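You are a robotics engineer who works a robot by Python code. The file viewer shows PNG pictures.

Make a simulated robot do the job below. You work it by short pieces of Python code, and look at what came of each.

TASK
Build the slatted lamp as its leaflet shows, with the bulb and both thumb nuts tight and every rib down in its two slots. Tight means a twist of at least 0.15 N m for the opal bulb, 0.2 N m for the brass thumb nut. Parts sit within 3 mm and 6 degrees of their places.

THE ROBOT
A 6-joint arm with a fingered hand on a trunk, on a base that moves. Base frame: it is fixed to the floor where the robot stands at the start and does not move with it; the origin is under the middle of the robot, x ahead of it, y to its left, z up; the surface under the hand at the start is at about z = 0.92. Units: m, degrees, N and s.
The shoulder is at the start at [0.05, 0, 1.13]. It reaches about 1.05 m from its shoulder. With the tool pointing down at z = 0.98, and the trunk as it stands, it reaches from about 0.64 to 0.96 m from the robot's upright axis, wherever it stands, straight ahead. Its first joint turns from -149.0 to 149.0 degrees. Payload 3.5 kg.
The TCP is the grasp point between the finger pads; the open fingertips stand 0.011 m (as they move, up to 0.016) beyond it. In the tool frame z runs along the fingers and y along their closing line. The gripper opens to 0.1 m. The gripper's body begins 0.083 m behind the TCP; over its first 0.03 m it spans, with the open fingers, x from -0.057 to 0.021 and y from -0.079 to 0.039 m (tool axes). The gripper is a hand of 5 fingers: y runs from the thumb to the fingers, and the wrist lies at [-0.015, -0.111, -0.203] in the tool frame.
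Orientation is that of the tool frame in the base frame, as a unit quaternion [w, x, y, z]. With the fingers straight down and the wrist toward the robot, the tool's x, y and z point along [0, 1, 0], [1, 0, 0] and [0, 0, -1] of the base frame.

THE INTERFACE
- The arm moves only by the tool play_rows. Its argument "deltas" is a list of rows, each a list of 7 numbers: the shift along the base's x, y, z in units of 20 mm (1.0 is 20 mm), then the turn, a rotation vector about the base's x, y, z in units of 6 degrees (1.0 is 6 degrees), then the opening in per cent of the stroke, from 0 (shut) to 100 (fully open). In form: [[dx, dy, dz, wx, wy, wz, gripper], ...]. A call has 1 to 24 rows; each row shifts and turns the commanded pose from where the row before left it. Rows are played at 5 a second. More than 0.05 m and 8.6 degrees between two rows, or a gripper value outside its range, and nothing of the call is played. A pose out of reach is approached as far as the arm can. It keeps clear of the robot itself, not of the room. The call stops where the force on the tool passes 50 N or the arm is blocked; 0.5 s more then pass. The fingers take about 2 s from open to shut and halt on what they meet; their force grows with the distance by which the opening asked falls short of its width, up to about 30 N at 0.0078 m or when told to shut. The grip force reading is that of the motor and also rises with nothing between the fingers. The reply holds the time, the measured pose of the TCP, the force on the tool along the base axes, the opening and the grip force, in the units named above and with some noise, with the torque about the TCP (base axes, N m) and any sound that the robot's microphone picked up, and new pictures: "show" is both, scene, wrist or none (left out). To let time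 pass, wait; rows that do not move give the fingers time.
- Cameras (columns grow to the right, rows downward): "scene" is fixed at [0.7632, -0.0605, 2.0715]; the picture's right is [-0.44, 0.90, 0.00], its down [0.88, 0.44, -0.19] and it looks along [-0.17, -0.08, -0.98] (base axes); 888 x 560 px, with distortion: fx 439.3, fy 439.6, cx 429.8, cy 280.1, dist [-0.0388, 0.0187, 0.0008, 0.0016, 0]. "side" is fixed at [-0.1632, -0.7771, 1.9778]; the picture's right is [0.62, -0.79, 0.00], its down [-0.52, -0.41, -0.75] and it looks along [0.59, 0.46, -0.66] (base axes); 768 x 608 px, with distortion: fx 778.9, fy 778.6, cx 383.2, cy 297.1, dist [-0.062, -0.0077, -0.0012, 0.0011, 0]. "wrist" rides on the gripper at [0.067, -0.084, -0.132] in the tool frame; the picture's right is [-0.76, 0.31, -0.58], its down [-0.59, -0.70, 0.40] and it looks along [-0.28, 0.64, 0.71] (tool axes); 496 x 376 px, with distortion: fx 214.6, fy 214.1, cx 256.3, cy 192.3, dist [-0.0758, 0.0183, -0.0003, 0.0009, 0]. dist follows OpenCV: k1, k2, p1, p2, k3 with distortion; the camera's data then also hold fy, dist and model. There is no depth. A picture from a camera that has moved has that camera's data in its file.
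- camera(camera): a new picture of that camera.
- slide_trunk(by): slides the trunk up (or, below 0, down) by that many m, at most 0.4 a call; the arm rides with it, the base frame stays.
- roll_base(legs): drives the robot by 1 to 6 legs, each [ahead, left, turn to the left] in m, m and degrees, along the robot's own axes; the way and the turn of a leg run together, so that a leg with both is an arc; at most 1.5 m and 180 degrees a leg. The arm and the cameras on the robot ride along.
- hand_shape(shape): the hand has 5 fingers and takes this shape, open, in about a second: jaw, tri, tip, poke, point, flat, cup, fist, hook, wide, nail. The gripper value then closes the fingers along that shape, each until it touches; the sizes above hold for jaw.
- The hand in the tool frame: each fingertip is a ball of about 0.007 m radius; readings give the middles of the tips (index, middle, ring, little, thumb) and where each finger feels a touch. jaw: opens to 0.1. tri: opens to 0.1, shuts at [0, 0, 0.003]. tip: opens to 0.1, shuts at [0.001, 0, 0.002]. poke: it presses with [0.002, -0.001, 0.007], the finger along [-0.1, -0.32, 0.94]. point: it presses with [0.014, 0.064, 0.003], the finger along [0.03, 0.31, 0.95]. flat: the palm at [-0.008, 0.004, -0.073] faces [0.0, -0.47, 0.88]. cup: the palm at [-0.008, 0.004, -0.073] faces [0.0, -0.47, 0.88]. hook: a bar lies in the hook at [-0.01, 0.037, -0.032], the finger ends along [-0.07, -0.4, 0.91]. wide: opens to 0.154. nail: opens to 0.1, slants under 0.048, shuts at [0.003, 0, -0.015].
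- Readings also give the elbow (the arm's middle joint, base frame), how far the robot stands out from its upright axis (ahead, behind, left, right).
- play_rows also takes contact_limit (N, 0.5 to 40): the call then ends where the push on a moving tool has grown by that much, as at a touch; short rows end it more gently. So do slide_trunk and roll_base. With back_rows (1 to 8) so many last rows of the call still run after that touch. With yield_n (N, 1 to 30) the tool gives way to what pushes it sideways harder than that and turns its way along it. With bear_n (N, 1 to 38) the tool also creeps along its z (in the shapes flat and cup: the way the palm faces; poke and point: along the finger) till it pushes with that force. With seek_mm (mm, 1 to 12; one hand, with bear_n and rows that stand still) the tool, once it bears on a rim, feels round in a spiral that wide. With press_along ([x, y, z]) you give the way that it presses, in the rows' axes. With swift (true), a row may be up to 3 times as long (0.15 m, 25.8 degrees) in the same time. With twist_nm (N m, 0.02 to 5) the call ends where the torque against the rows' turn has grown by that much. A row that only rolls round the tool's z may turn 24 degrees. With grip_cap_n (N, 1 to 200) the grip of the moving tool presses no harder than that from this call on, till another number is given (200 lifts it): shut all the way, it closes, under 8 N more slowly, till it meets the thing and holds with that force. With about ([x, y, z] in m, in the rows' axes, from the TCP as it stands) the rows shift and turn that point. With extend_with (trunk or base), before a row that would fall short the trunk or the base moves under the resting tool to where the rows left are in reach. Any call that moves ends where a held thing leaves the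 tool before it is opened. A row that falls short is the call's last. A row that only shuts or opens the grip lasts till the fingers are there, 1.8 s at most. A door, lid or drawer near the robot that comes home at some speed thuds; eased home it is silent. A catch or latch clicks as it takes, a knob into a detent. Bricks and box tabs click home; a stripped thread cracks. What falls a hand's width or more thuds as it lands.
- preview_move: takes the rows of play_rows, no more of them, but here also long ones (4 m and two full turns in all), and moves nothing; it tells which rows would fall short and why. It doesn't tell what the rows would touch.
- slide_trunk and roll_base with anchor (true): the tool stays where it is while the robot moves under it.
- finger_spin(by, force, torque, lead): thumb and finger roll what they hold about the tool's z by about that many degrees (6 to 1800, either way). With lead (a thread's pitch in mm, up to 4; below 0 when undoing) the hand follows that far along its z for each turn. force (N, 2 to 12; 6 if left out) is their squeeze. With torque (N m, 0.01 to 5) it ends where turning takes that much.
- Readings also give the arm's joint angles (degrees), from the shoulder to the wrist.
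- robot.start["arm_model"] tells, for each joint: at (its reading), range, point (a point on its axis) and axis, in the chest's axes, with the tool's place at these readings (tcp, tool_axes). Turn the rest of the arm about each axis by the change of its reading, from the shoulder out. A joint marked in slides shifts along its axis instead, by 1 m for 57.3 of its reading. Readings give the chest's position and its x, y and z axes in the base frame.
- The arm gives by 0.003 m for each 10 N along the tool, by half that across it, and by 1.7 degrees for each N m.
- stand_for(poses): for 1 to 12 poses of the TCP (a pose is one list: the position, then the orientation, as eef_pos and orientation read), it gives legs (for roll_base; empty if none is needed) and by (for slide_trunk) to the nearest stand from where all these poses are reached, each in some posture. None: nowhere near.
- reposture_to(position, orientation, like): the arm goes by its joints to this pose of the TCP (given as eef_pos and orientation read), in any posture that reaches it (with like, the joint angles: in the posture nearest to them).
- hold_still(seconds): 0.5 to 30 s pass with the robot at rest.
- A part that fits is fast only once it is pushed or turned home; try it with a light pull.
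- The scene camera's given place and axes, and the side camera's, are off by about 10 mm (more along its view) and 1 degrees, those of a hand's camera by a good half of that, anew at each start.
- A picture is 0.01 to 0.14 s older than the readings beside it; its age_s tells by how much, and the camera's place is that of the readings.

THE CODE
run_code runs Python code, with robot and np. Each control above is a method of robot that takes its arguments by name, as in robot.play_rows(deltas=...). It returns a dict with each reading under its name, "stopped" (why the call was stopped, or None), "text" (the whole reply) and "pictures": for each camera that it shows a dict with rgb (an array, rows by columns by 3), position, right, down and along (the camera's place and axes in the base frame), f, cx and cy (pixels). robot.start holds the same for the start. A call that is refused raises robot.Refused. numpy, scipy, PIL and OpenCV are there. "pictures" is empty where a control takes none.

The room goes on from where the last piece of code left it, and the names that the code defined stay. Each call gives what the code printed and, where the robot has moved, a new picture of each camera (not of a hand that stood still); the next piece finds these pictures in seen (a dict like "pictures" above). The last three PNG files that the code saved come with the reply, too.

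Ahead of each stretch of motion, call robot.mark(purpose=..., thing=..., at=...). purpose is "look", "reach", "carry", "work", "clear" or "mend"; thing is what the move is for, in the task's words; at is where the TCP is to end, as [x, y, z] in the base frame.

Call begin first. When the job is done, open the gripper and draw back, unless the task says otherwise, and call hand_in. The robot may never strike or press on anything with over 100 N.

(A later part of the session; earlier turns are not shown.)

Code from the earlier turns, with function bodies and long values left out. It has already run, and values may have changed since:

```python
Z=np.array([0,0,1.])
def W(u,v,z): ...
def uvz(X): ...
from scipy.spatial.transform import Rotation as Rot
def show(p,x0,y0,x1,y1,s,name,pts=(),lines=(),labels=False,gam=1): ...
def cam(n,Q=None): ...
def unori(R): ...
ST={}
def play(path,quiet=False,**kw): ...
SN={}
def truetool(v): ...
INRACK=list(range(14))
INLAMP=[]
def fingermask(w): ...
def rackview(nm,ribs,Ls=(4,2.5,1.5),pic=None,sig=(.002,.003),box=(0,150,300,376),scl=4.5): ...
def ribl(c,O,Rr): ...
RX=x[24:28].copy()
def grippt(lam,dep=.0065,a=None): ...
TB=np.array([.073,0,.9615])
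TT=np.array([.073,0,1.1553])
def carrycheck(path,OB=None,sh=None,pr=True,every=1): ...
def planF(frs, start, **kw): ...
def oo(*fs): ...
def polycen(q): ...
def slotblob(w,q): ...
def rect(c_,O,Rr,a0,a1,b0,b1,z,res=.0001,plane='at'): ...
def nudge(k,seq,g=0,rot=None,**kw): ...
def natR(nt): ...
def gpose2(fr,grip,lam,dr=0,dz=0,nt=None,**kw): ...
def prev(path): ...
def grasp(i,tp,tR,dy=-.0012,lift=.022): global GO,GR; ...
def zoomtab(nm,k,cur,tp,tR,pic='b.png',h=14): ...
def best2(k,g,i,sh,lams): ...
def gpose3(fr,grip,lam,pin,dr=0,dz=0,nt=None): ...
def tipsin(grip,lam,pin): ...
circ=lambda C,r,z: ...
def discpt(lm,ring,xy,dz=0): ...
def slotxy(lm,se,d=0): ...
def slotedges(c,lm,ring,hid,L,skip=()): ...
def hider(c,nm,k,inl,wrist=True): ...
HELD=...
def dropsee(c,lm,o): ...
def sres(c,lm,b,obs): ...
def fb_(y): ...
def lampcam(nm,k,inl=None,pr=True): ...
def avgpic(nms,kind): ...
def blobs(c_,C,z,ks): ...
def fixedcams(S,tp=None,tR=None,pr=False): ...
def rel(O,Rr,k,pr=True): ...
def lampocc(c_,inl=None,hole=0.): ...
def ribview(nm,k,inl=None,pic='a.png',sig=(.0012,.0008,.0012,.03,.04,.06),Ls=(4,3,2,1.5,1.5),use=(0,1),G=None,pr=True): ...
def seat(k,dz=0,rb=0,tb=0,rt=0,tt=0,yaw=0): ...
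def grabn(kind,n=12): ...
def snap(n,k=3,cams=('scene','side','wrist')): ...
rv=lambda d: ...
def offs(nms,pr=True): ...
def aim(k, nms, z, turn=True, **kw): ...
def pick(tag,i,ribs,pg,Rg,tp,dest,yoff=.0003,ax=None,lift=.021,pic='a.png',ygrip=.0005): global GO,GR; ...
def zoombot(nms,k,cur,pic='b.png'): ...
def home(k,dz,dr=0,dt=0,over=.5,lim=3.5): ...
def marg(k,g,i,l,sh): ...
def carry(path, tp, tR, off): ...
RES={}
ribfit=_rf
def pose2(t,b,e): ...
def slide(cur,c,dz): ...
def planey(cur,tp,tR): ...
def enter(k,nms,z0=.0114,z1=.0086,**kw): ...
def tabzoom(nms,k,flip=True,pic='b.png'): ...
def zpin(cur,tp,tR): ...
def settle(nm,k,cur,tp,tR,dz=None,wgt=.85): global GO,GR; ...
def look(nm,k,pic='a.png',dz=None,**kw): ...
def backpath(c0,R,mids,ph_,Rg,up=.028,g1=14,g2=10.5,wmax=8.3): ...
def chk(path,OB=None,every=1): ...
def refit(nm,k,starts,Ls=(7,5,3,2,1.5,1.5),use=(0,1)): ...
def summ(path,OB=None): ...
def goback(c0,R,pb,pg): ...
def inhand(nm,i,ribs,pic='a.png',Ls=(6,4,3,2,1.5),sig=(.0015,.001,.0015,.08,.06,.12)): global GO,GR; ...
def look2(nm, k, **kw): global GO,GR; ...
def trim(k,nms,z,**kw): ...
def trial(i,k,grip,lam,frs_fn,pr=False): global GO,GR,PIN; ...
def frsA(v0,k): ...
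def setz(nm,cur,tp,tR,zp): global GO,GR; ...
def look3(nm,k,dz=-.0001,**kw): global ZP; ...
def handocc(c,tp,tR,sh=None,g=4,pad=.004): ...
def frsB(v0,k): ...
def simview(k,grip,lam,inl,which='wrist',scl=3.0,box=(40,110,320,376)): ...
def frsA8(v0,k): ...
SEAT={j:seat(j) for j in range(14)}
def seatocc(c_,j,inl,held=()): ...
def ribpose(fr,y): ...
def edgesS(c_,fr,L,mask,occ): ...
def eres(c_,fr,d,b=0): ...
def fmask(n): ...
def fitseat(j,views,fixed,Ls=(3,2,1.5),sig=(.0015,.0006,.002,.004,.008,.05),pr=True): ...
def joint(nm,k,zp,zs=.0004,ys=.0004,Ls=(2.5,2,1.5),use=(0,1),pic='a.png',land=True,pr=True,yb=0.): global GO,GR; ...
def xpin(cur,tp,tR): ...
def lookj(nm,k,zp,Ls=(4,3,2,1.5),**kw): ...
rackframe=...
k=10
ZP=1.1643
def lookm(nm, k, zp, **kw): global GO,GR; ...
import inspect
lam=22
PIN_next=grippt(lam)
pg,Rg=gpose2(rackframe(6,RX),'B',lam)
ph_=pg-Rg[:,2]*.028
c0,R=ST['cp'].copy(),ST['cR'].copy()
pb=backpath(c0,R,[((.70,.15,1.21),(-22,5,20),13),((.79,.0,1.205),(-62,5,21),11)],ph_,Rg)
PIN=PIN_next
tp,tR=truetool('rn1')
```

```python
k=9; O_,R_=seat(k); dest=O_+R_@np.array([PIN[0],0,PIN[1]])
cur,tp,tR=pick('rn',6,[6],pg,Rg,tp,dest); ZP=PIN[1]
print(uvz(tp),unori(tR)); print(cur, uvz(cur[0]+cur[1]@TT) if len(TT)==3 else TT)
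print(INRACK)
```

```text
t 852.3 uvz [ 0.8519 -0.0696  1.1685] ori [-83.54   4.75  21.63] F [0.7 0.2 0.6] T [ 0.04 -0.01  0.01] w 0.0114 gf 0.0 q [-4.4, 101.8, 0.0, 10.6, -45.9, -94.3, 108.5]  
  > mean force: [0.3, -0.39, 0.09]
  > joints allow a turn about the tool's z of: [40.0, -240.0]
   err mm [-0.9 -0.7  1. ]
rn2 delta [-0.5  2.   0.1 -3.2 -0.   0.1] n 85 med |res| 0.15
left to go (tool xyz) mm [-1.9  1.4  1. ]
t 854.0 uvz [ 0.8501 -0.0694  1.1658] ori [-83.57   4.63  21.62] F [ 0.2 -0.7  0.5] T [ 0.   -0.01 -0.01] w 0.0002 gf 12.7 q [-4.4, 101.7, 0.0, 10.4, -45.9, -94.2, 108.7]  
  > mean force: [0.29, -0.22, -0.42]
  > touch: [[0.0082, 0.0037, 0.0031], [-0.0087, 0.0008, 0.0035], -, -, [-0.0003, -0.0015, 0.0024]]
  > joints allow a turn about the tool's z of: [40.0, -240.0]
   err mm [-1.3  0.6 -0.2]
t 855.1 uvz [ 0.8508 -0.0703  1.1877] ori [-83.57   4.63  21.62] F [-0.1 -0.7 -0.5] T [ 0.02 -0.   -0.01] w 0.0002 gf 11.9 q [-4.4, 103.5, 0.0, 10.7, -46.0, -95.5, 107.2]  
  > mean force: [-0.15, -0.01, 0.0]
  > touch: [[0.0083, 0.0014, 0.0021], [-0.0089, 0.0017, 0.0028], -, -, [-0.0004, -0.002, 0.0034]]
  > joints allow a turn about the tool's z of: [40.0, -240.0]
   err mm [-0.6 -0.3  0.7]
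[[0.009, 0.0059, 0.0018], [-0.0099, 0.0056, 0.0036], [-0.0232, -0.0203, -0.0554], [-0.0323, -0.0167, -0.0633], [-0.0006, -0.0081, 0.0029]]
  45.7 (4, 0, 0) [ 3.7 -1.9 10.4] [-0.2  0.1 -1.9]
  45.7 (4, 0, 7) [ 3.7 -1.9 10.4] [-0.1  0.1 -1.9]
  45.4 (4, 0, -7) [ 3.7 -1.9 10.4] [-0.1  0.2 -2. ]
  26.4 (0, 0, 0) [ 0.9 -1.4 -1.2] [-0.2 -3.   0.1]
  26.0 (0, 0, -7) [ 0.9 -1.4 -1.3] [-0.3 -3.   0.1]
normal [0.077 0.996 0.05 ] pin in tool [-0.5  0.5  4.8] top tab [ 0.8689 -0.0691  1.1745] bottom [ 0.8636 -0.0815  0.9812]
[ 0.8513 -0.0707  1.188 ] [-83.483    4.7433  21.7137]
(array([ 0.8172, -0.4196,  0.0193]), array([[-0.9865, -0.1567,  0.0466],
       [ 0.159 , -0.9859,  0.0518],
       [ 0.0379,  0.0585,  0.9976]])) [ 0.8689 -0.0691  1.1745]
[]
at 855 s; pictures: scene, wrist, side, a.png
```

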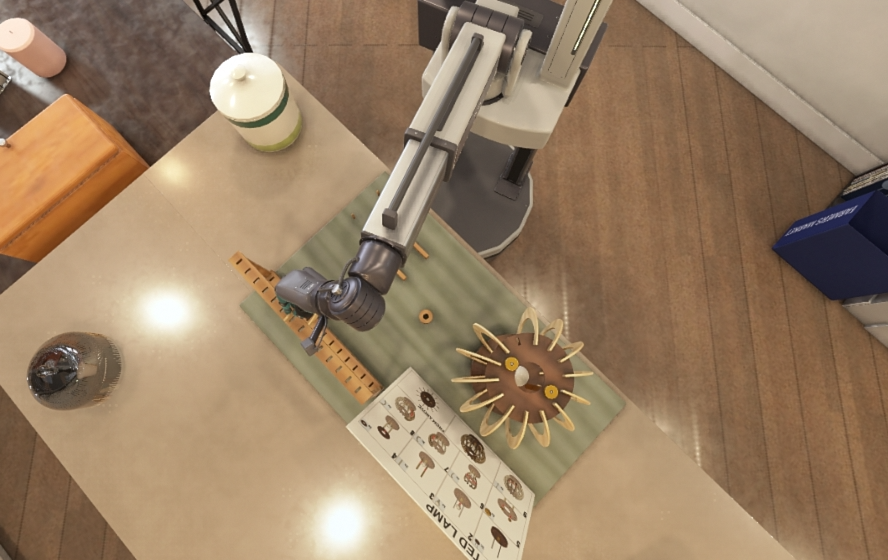

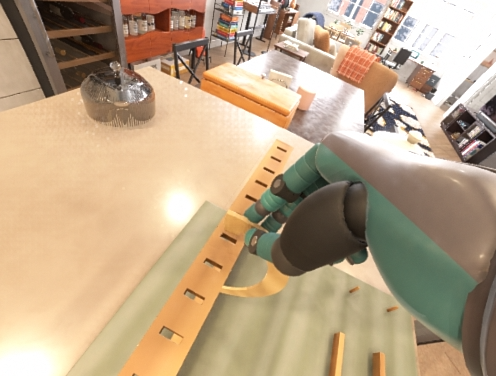

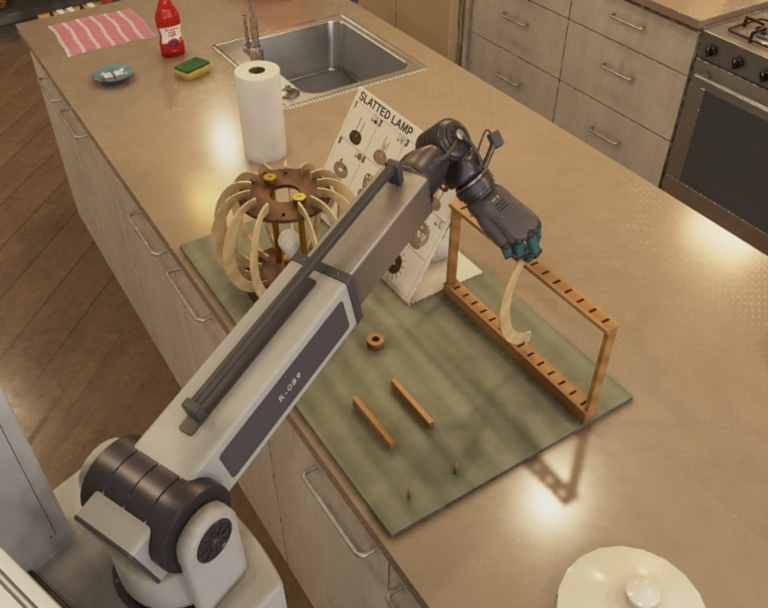

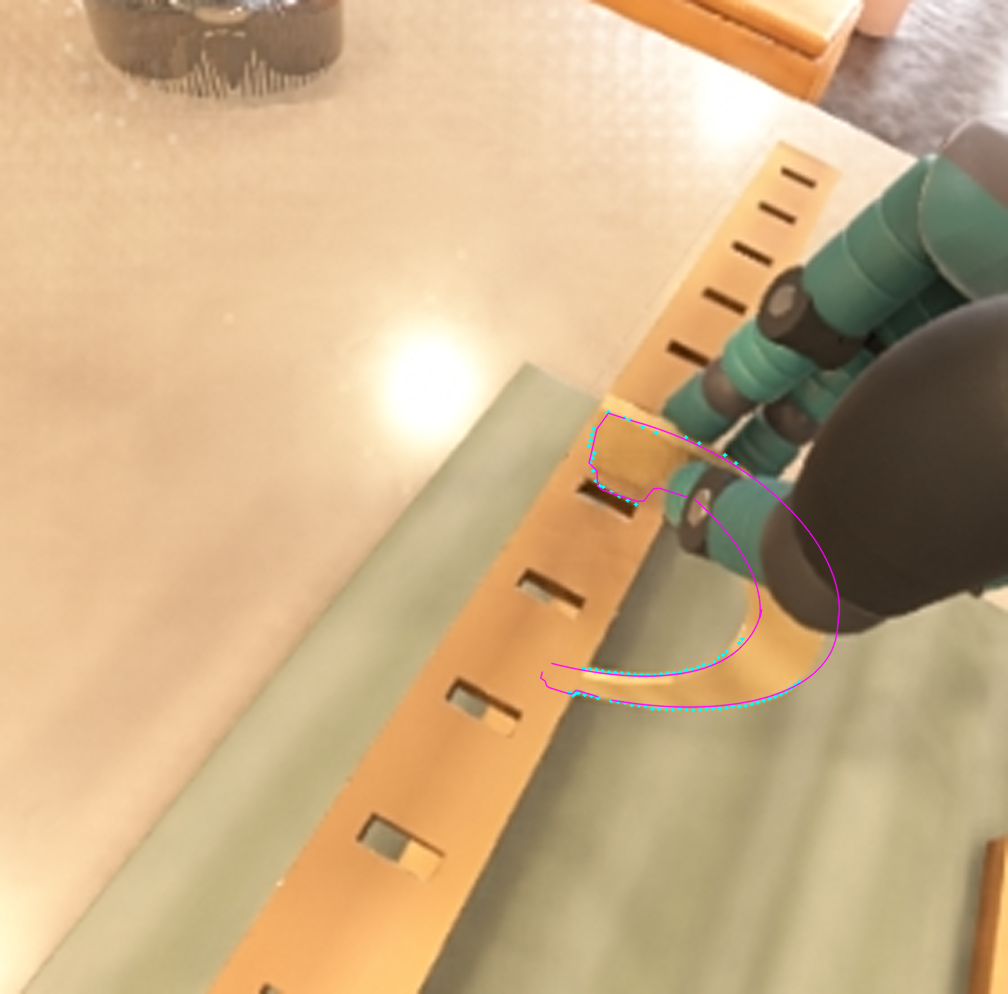

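```python
nm='rn3'; S=SN[nm]; w=S['wrist']; c=cam(nm); tp,tR=truetool(nm)
fc=fixedcams(S,tp,tR); print(type(fc), len(fc))
O1,R1_=cur; pin=np.array([PIN[0],0,PIN[1]])
O0,R0=rackframe(6,RX); P=O1+R1_@pin; M=fingermask(w); res=[]
for s in [(a,b2,b) for a in(2,4,6) for b2 in (0,-2) for b in(0,4,7)]:
    R1=R0@Rot.from_rotvec(np.radians(s)).as_matrix()
    for dz in (0,.0015):
        O,Rr,DD=ribfit(c,P+Z*dz-R1@pin,R1,PIN,Ls=(4,3,2,1.5),sig=(.0015,.001,.0015,.08,.06,.04),mask=M,occ=None,pr=False)
        res.append((float((RES['w']*np.exp(-(RES['e']/.4)**2)).sum()),s,O,Rr,DD))
res.sort(key=lambda a:-a[0])
for sc,s,O,Rr,DD in res[:14]: print('%.1f'%sc,s,np.degrees(Rot.from_matrix(R0.T@Rr).as_rotvec()).round(1),(tR.T@(O+Rr@pin-tp)*1e3).round(1),(tR.T@Rr[:,1]).round(3))
show(w,190,180,310,320,8,'a.png',lines=ribl(c,*res[0][2:4]),pts=res[0][4][0][2])
show(w,190,180,310,320,8,'b.png')
```

```text
<class 'list'> 2
55.6 (2, 0, 4) [2.9 0.6 5.9] [1.2 0.7 3.5] [0.001 1.    0.027]
55.5 (6, -2, 0) [3.  0.7 5.9] [1.3 0.5 3.2] [0.    1.    0.026]
55.5 (4, 0, 4) [2.9 0.6 6. ] [1.2 0.7 3.4] [0.001 1.    0.027]
55.4 (4, 0, 4) [3.  0.7 5.9] [1.3 0.5 3.2] [0.001 1.    0.027]
55.1 (2, 0, 0) [3.  0.6 6. ] [1.2 0.7 3.4] [0.002 1.    0.027]
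55.1 (4, 0, 0) [3.  0.6 6. ] [1.3 0.6 3.3] [0.002 1.    0.027]
55.1 (2, 0, 4) [3.  0.7 6. ] [1.3 0.6 3.3] [0.001 1.    0.027]
54.9 (6, 0, 0) [2.9 0.6 6. ] [1.2 0.8 3.5] [0.001 1.    0.028]
54.8 (4, 0, 0) [3.  0.6 6. ] [1.2 0.8 3.5] [0.002 1.    0.028]
54.7 (2, 0, 7) [3.  0.6 6.1] [1.2 0.7 3.4] [0.004 1.    0.028]
54.7 (2, 0, 0) [2.9 0.6 6. ] [1.2 0.8 3.5] [0.002 1.    0.028]
54.4 (6, 0, 0) [3.  0.7 5.9] [1.3 0.5 3.2] [0.001 1.    0.027]
54.3 (4, 0, 7) [3.  0.7 6. ] [1.3 0.5 3.1] [0.002 1.    0.027]
54.2 (4, 0, 7) [3.  0.6 6. ] [1.2 0.7 3.4] [0.002 1.    0.028]
at 855 s; pictures: a.png, b.png
```

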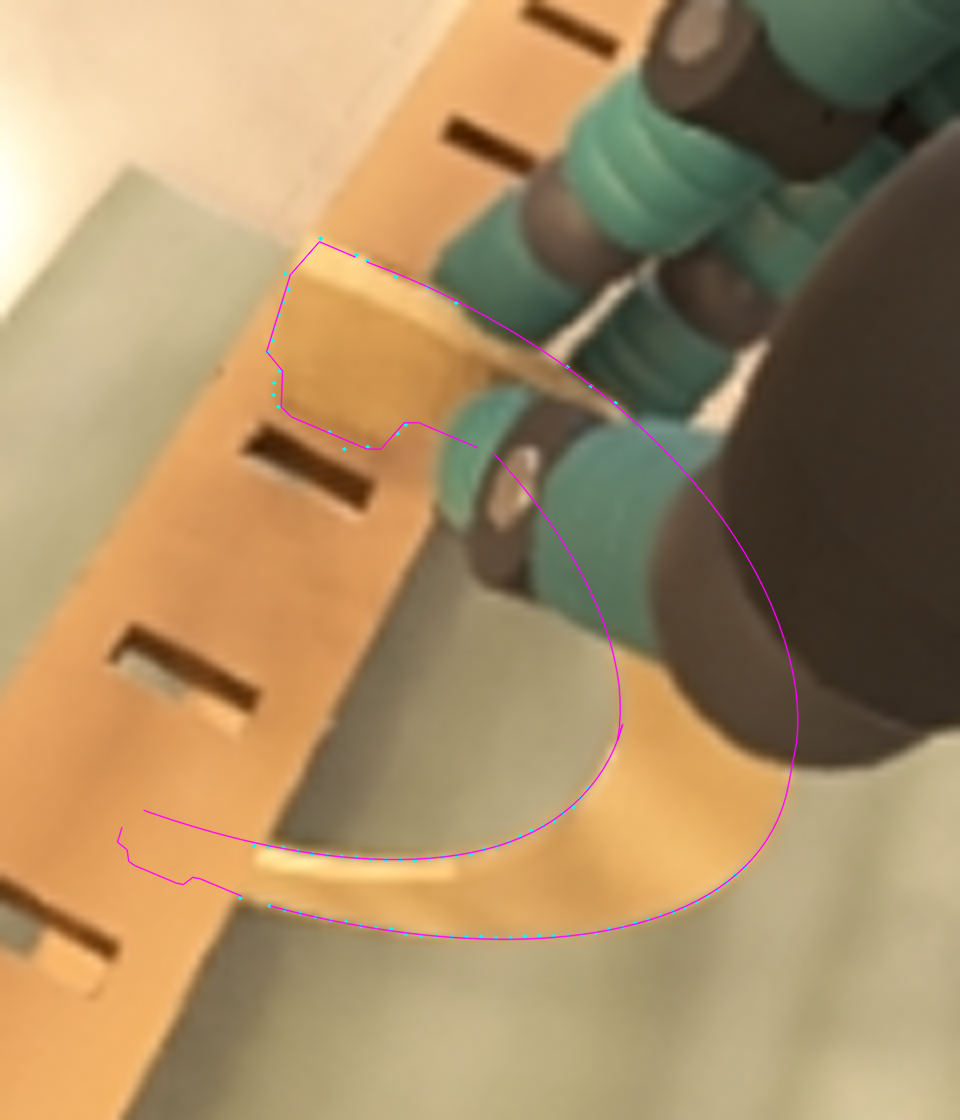

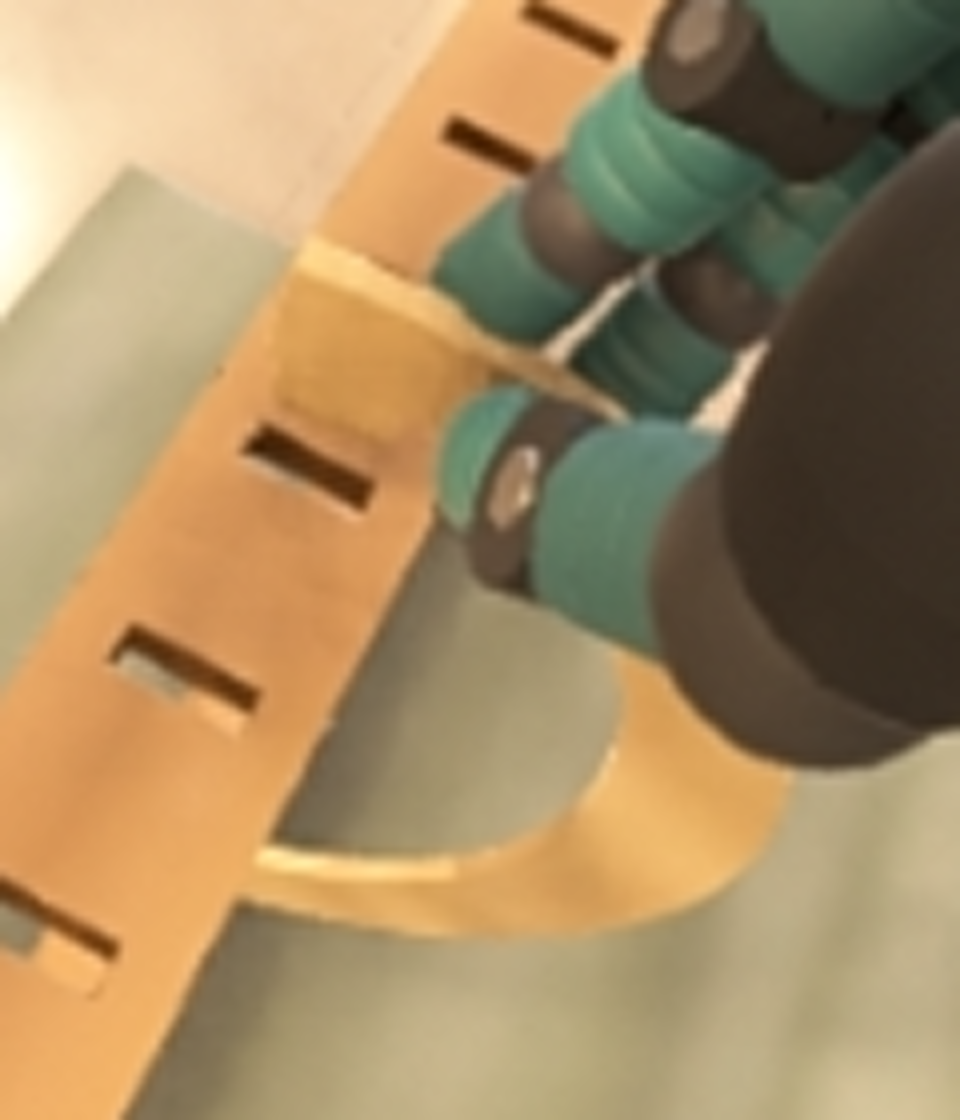

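```python
_,_,O,Rr,DD=res[0]; cur=(O,Rr); GO,GR=tR.T@(O-tp),tR.T@Rr
print('top',uvz(O+Rr@TT),'bottom',uvz(O+Rr@TB))
v0=uvz(O+Rr@TT)[1]
frs=frsB(v0,k); frs[-1]=seat(k,.0135)
for f in frs: print(uvz(f[0]+f[1]@TT).round(3),uvz(f[0]+f[1]@TB).round(3))
path=planF(frs,cur,wmax=8.2); print(len(path)); print(carrycheck(path,pr=True))
```

```text
top [ 0.8705 -0.0703  1.1772] bottom [ 0.8731 -0.0801  0.9837]
[ 0.83  -0.07   1.179] [ 0.83  -0.07   0.986]
[ 0.785 -0.066  1.184] [ 0.785 -0.066  0.99 ]
[0.73  0.03  1.187] [0.73  0.03  0.994]
[0.63  0.14  1.185] [0.63  0.14  0.992]
[0.552 0.224 1.181] [0.552 0.224 0.988]
[0.569 0.266 1.178] [0.569 0.266 0.984]
[0.58  0.285 1.173] [0.58  0.285 0.98 ]
[0.581 0.288 1.169] [0.582 0.287 0.975]
15
[ 0.833 -0.07   1.189] [-88.   3.  21.] [ 16. 152.] [(11, 'rib', 'rackframe'), (22, 'rib', 'slats'), (29, 'thumb', 'rackframe')]
[ 0.793 -0.069  1.192] [-89.   2.  21.] [ 14. 148.] [(25, 'rib', 'slats'), (36, 'rib', 'rackframe'), (60, 'thumb', 'rackframe')]
[ 0.758 -0.063  1.196] [-86.   2.  21.] [ 14. 113.] [(29, 'rib', 'slats'), (70, 'rib', 'rackframe'), (93, 'index', 'rackframe')]
[ 0.738 -0.031  1.197] [-83.   2.  21.] [ 13. 104.] [(31, 'rib', 'slats'), (90, 'rib', 'rackframe'), (113, 'index', 'rackframe')]
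[0.723 0.006 1.198] [-80.   2.  21.] [ 12. 104.] [(31, 'rib', 'slats'), (105, 'rib', 'rackframe'), (126, 'index', 'rackframe')]
[0.701 0.039 1.198] [-76.   2.  21.] [12. 98.] [(31, 'rib', 'slats'), (125, 'rib', 'rackframe'), (146, 'index', 'rackframe')]
[0.675 0.069 1.198] [-72.   2.  21.] [12. 87.] [(31, 'rib', 'slats'), (126, 'rib', 'leaflet'), (148, 'thumb', 'lampribs')]
[0.647 0.097 1.197] [-67.   2.  21.] [13. 74.] [(30, 'rib', 'slats'), (109, 'rib', 'lampribs'), (121, 'thumb', 'lampribs')]
[0.619 0.125 1.196] [-61.   2.  21.] [14. 63.] [(30, 'rib', 'slats'), (77, 'rib', 'lampribs'), (97, 'thumb', 'lampribs')]
[0.589 0.152 1.195] [-55.   2.  21.] [15. 51.] [(29, 'rib', 'slats'), (43, 'rib', 'lampribs'), (79, 'thumb', 'lampribs')]
[0.558 0.176 1.194] [-48.   2.  21.] [17. 38.] [(28, 'rib', 'slats'), (32, 'rib', 'lampribs'), (77, 'thumb', 'lampribs')]
[0.539 0.207 1.192] [-40.   2.  21.] [20. 35.] [(26, 'rib', 'slats'), (46, 'rib', 'lamp'), (71, 'thumb', 'lampribs')]
[0.554 0.242 1.19 ] [-33.   2.  21.] [26. 55.] [(14, 'rib', 'lamp'), (23, 'rib', 'slats'), (42, 'thumb', 'lamp')]
[0.571 0.27  1.183] [-29.   2.  21.] [29. 78.] [(6, 'rib', 'lamp'), (16, 'rib', 'slats'), (19, 'thumb', 'lamp')]
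[0.571 0.272 1.18 ] [-29.   2.  21.] [29. 79.] [(3, 'rib', 'lamp'), (13, 'rib', 'slats'), (15, 'thumb', 'lamp')]
(array([12.2, 35.4]), (0.002554411323206462, 'rib', 'lamp'), (0.015287831585216207, 'thumb', 'lamp'))
at 855 s; pictures: none, as the robot has not moved
```

```python
robot.mark(purpose='carry',thing='rib',at=[float(a) for a in dest])
carry(path,tp,tR,W(-1.3,1.6,.6)*1e-3)
cur,tp,tR=lookm('rn4',k,ZP,sw=.4)
```

```text
t 859.2 uvz [0.572  0.2699 1.1789] ori [-29.6   1.8  21. ] F [-1.1 -0.2 -0.8] T [-0.01 -0.   -0.01] w 0.0002 gf 12.1 q [-40.7, 106.0, 0.0, 4.5, -38.6, -85.8, 92.6]  
  > mean force: [0.25, -0.27, -0.14]
  > touch: [[0.0086, 0.0007, 0.0022], [-0.0085, 0.0016, 0.0028], -, -, [0.0004, -0.0039, 0.0026]]
  > joints allow a turn about the tool's z of: [50.0, -40.0]
   err mm [-0.7 -0.1 -0.3]
 prior   bottom (r,t,z) mm [ 1.31  0.39 12.77]  top [ 0.62  0.42 12.91]  rot (e,t,z) [ 0.2  -0.27 -0.16]
[(48, [0.5, 0.4, 0.6]), (49, [0.5, 0.4, 0.6]), (49, [0.5, 0.4, 0.6]), (48, [0.5, 0.4, 0.6]), (49, [0.5, 0.4, 0.6]), (48, [0.5, 0.4, 0.6]), (49, [0.5, 0.4, 0.6])]
rn4 delta [-3.9  1.1 -1.2 -1.9 -4.9  1. ] n [0, 0] 77 [60, 108] 844 xpin 1.29 zpin-ZP -0.56 plane-fingers 0.54 sd [0.45 0.2  0.29 0.16 0.18 0.29] turned [ 0.49 -0.1   0.3 ]
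   bottom (r,t,z) mm [-0.18  2.24 13.68]  top [ 0.12 -1.15 13.78]  rot (e,t,z) [1.21 0.02 0.7 ]
 off rn4 [-1.75  1.72  0.21] [-0.49 -0.03 -0.3 ]
[0.022 1.    0.021]
at 859 s; pictures: scene, wrist, side, a.png
```

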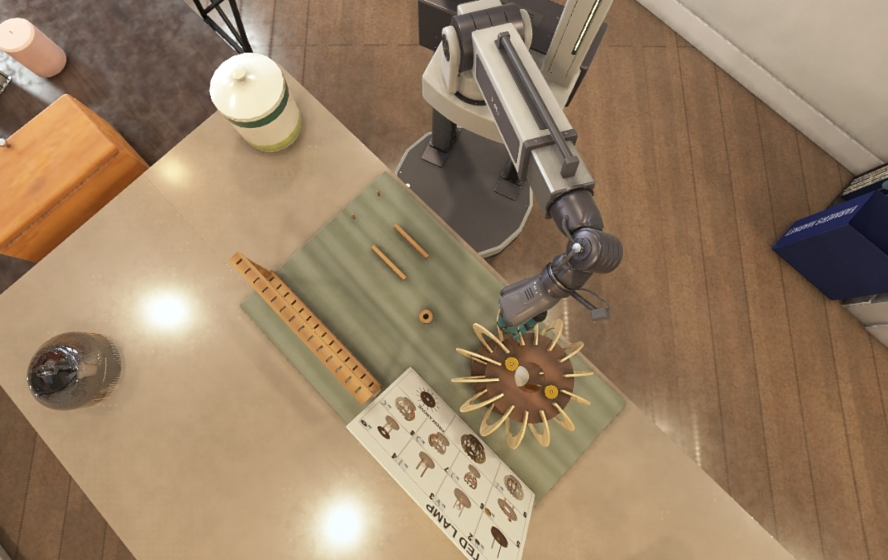

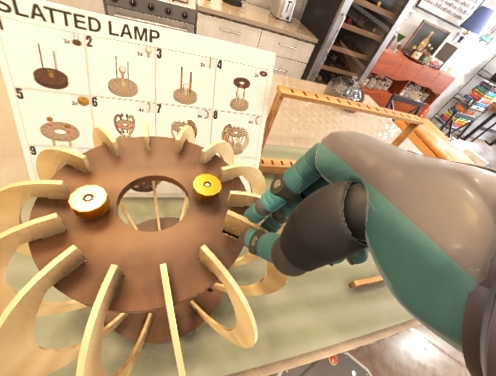

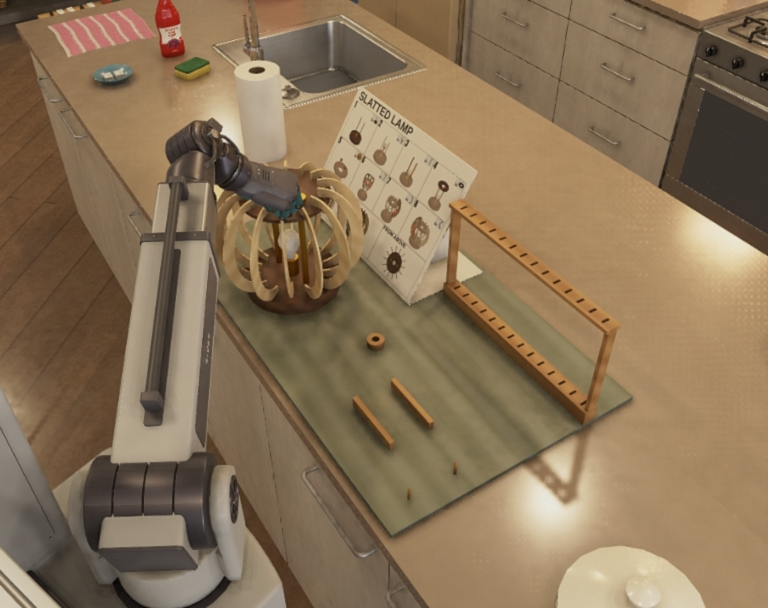

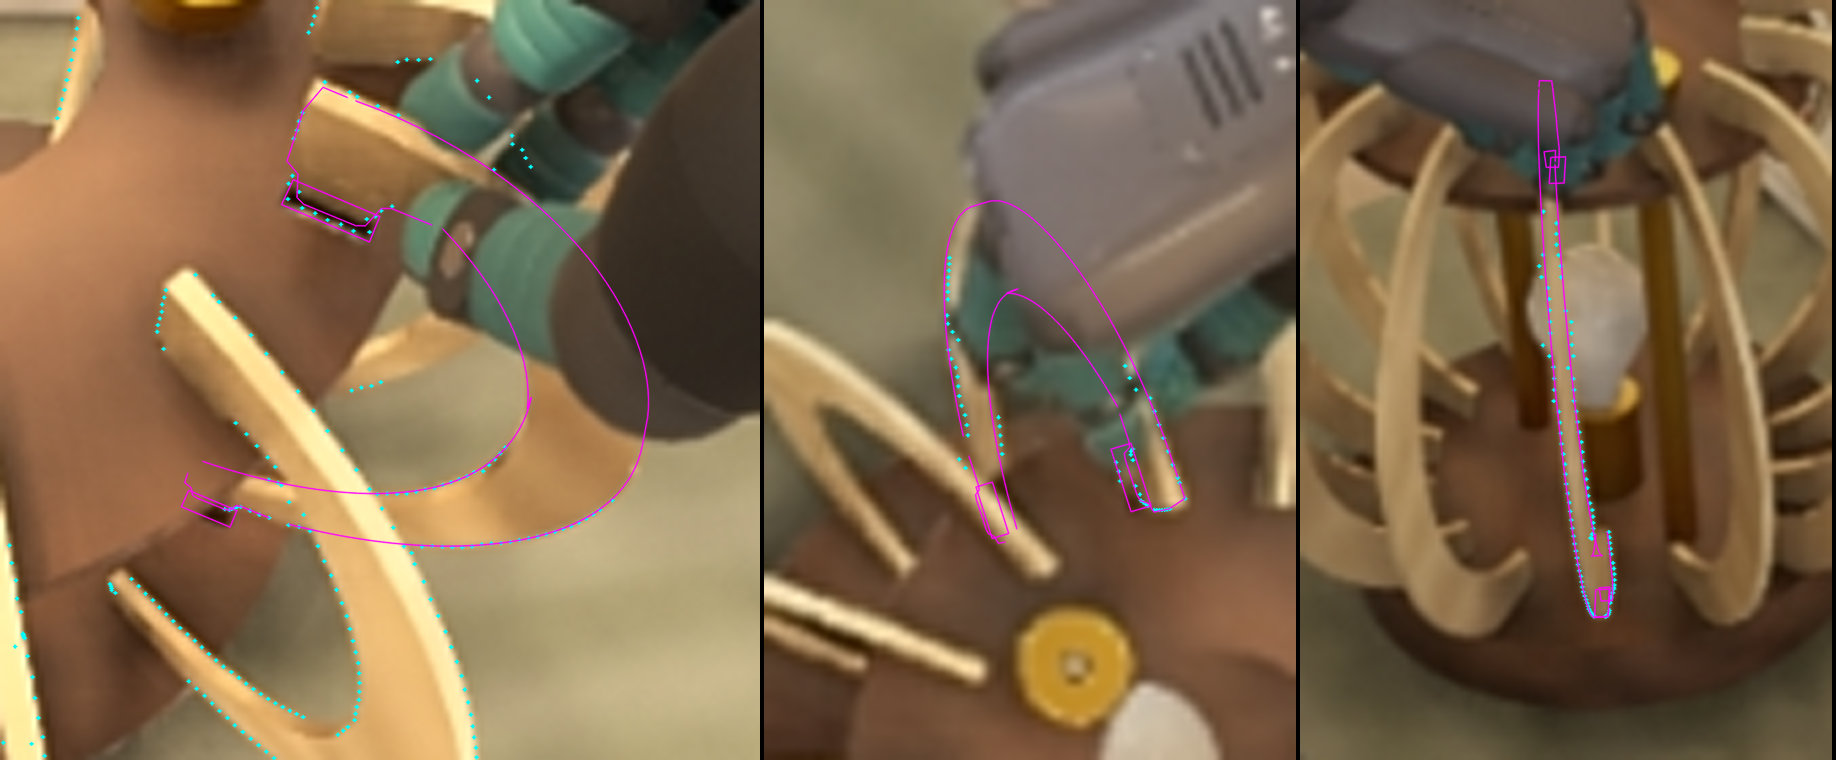

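```python
trim(k,['rn4'],.0118,rb=.5,rt=.3)
cur,tp,tR=lookj('rn5',k,ZP-.0004,sw=.4,yb=.0002)
```

```text
off rn4 [-1.75  1.72  0.21] [-0.49 -0.03 -0.3 ]
move [ 0.15  1.29 -1.79] [-1.01 -0.15 -0.69]
t 859.9 uvz [0.5737 0.2682 1.1781] ori [-30.46   0.88  21.31] F [ 0.2 -0.8 -0.2] T [-0.02 -0.02  0.04] w 0.0002 gf 12.3 q [-40.3, 106.0, 0.0, 4.5, -37.8, -85.8, 93.0]  
  > mean force: [0.13, -0.09, -0.06]
  > touch: [[0.0088, 0.0009, 0.0026], [-0.0095, 0.0016, 0.0024], -, -, [-0.0003, -0.0031, 0.0028]]
  > joints allow a turn about the tool's z of: [50.0, -50.0]
   err mm [ 0.  -1.   0.7]
 prior   bottom (r,t,z) mm [-1.5   0.94 12.14]  top [ 0.41  1.31 12.27]  rot (e,t,z) [0.1  0.5  0.23]
rn5 delta [-1.6  0.4 -0.8 -3.2 -3.5  0.9] n [0, 0] 66 [51, 108] 830 xpin 1.47 zpin-ZP -0.52 plane-fingers 0.73 sd [0.56 0.22 0.28 0.17 0.16 0.28] turned [ 0.24 -0.39 -0.15]
   bottom (r,t,z) mm [-0.72  1.77 12.62]  top [-0.14  1.33 12.76]  rot (e,t,z) [0.34 0.11 0.08]
 off rn5 [-0.87  1.44  0.57] [-0.17 -0.37 -0.12]
[0.02  1.    0.021]
at 860 s; pictures: scene, wrist, side, a.png
```

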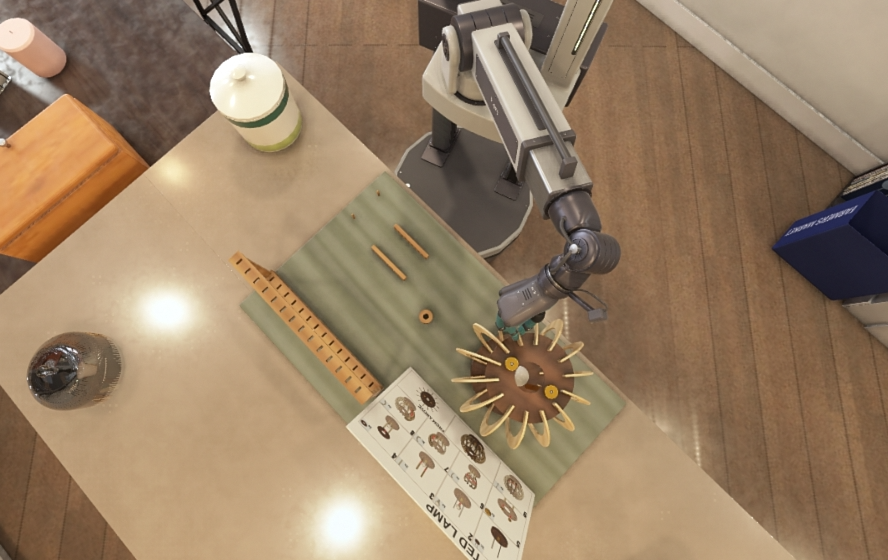

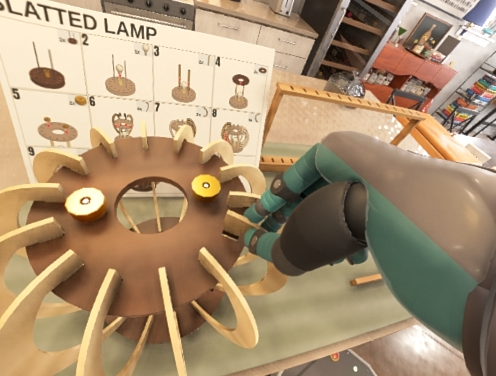

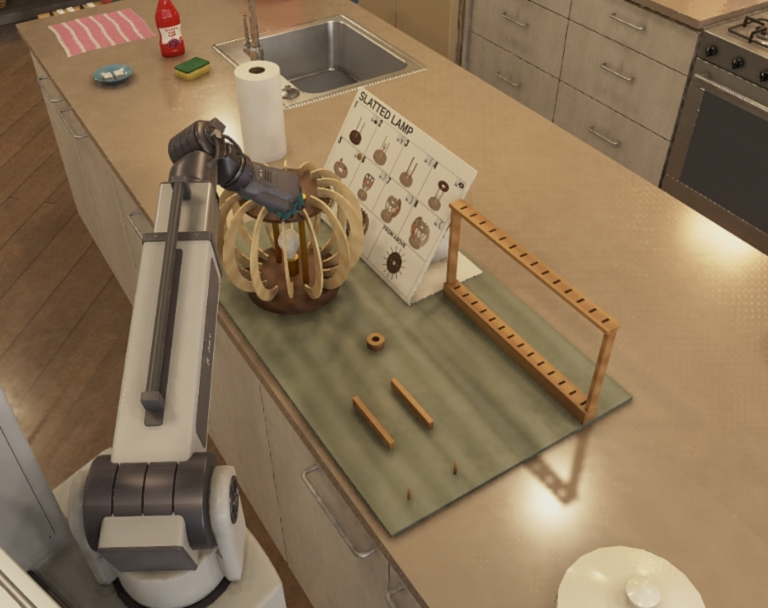

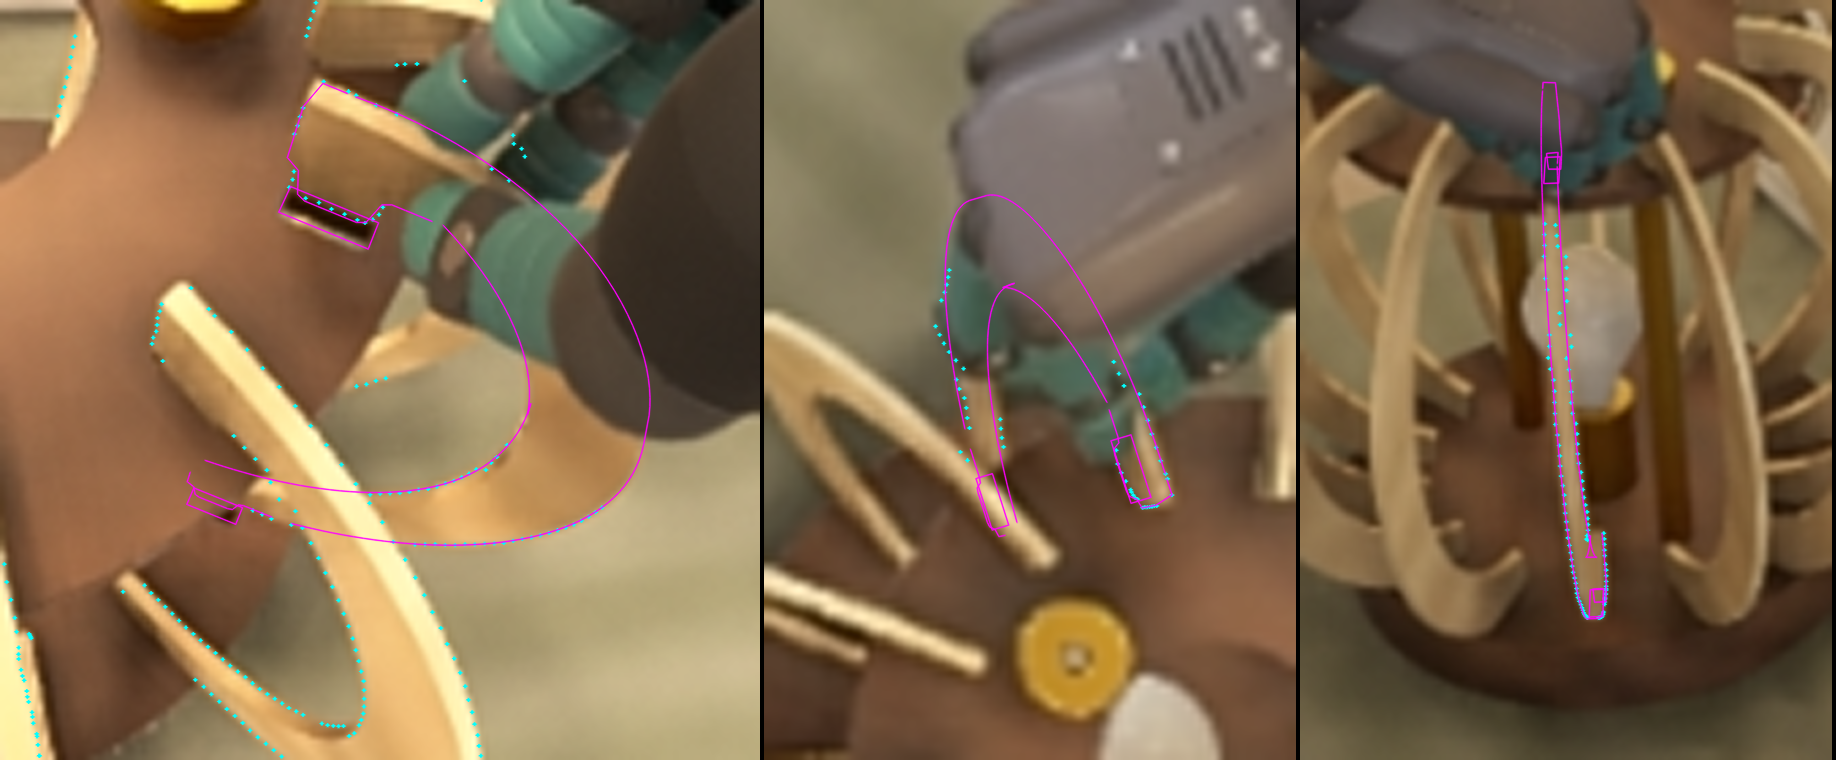

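```python
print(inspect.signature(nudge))
dr,dt=.75,-1.5
r=nudge(k,[(dr,dt,-.3),(dr,dt,-1.0),(dr,dt,-2.2),(dr,dt,-3.3),(dr,dt,-3.3),(dr,dt,-3.3)])
cur,tp,tR=lookj('rn6',k,ZP-.0004,sw=.4,yb=.0002)
```

```text
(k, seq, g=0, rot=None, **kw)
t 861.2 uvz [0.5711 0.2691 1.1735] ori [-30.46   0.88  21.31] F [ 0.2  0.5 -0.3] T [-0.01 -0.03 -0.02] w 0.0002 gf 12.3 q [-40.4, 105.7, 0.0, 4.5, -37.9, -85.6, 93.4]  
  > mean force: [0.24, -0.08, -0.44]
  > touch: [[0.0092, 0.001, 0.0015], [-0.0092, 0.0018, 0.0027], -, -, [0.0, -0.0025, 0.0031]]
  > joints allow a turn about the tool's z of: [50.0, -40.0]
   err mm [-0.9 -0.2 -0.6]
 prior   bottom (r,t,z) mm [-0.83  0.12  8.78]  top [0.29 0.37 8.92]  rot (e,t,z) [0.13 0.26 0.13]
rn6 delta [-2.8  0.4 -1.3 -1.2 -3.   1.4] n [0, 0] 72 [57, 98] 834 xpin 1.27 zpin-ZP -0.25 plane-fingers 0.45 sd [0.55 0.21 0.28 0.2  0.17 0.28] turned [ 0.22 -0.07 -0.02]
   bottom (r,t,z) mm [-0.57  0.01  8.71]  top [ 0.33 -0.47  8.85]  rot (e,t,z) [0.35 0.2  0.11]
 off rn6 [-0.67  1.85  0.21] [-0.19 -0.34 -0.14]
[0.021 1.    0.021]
at 861 s; pictures: scene, wrist, side, a.png
```

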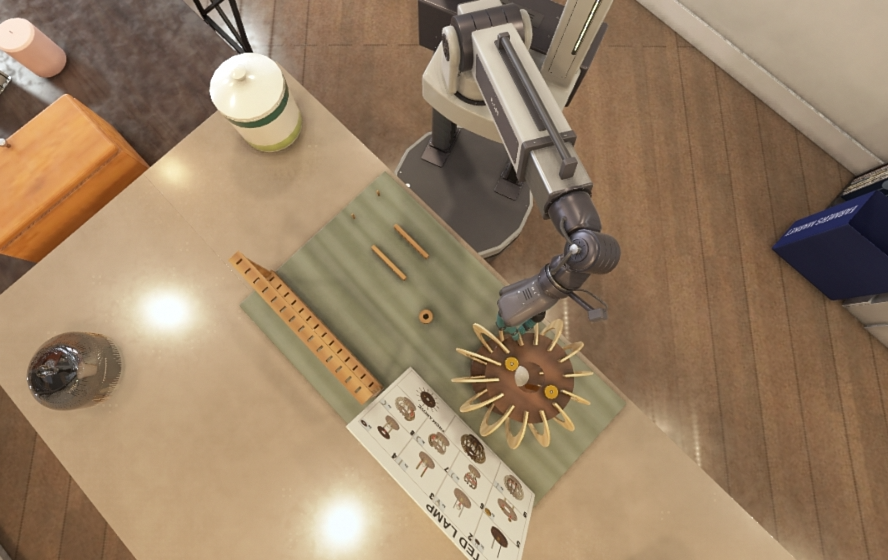

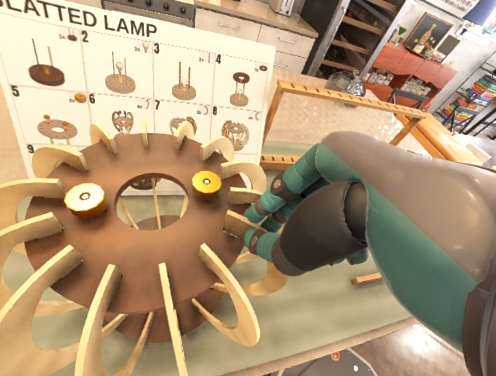

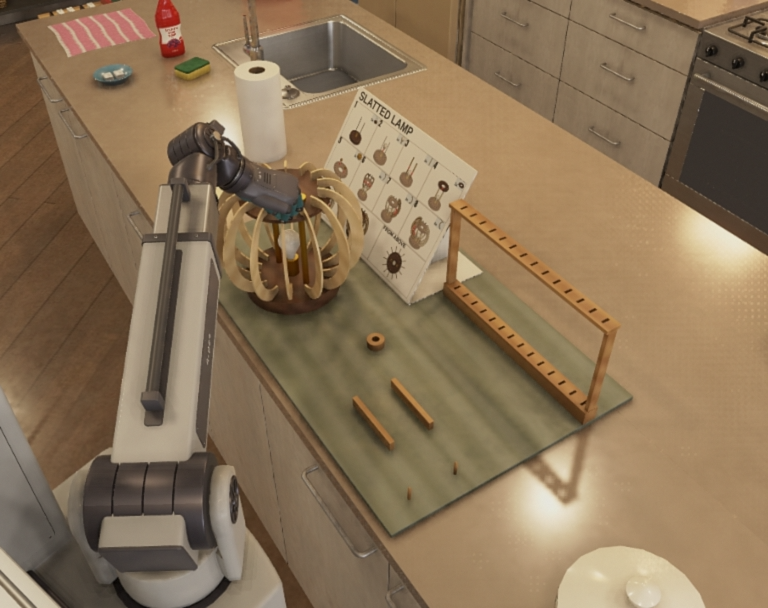

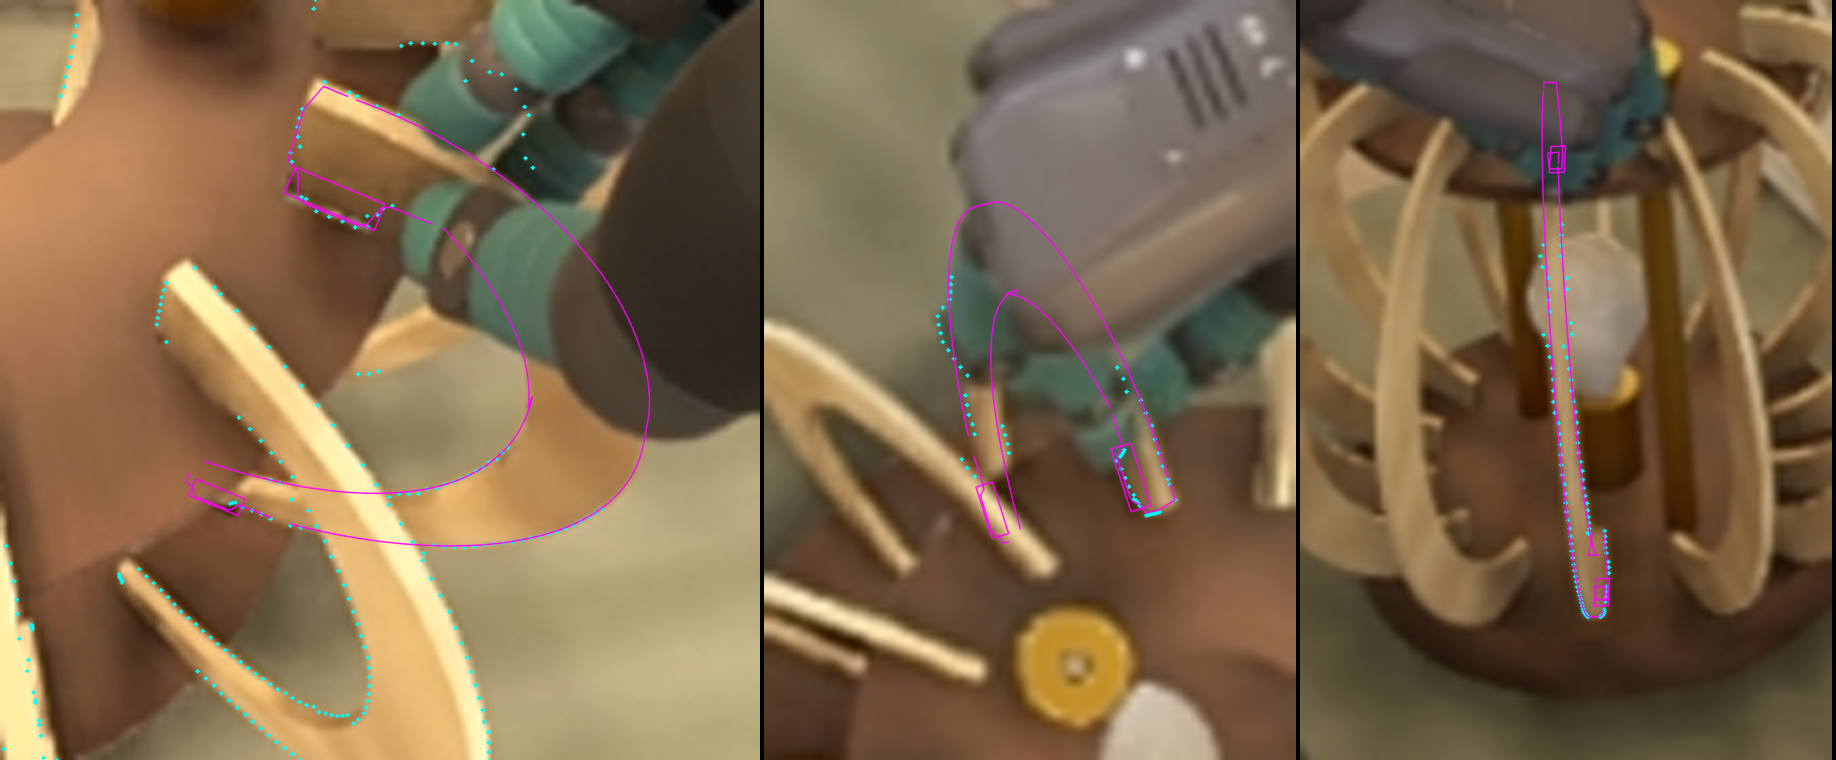

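```python
r=home(k,8.75,.2,.2,over=.2)
cur,tp,tR=lookj('rn7',k,ZP-.0004,sw=.4,yb=.0002)
```

```text
t 862.5 uvz [0.5715 0.2693 1.1705] ori [-30.46   0.88  21.31] F [-0.1  1.  -0.8] T [0.01 0.   0.  ] w 0.0018 gf 12.0 q [-40.4, 105.3, 0.0, 4.3, -37.9, -85.3, 93.6] STOP: stopped in row 4: the force on the tool changed by as much as was asked; the commanded pose now lies on the row's line, as far along as the tool got
  > touch: [[0.0074, 0.0021, 0.0015], [-0.0086, 0.002, 0.0026], -, -, [0.002, -0.0018, 0.0016]]
  > joints allow a turn about the tool's z of: [60.0, -40.0]
  > stopped in row 4: the force on the tool changed by as much as was asked; the commanded pose now lies on the row's line, as far along as the tool got
   err mm [-0.7  0.3  5.4]
 prior   bottom (r,t,z) mm [-0.42 -0.53  4.44]  top [ 1.04 -0.36  4.57]  rot (e,t,z) [0.16 0.37 0.18]
rn7 delta [-2.5  0.2 -0.5 -3.1 -3.2  1.3] n [0, 0] 69 [50, 106] 831 xpin 2.01 zpin-ZP -0.54 plane-fingers 0.25 sd [0.52 0.2  0.27 0.21 0.17 0.27] turned [-0.18 -0.8  -1.47]
   bottom (r,t,z) mm [ 1.68 -0.88  4.82]  top [ 0.45 -0.09  4.95]  rot (e,t,z) [-0.02 -0.43 -1.3 ]
 off rn7 [-0.88  1.55 -0.21] [-0.35 -0.1   0.08]
[-0.005  1.     0.018]
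at 863 s; pictures: scene, wrist, side, a.png
```

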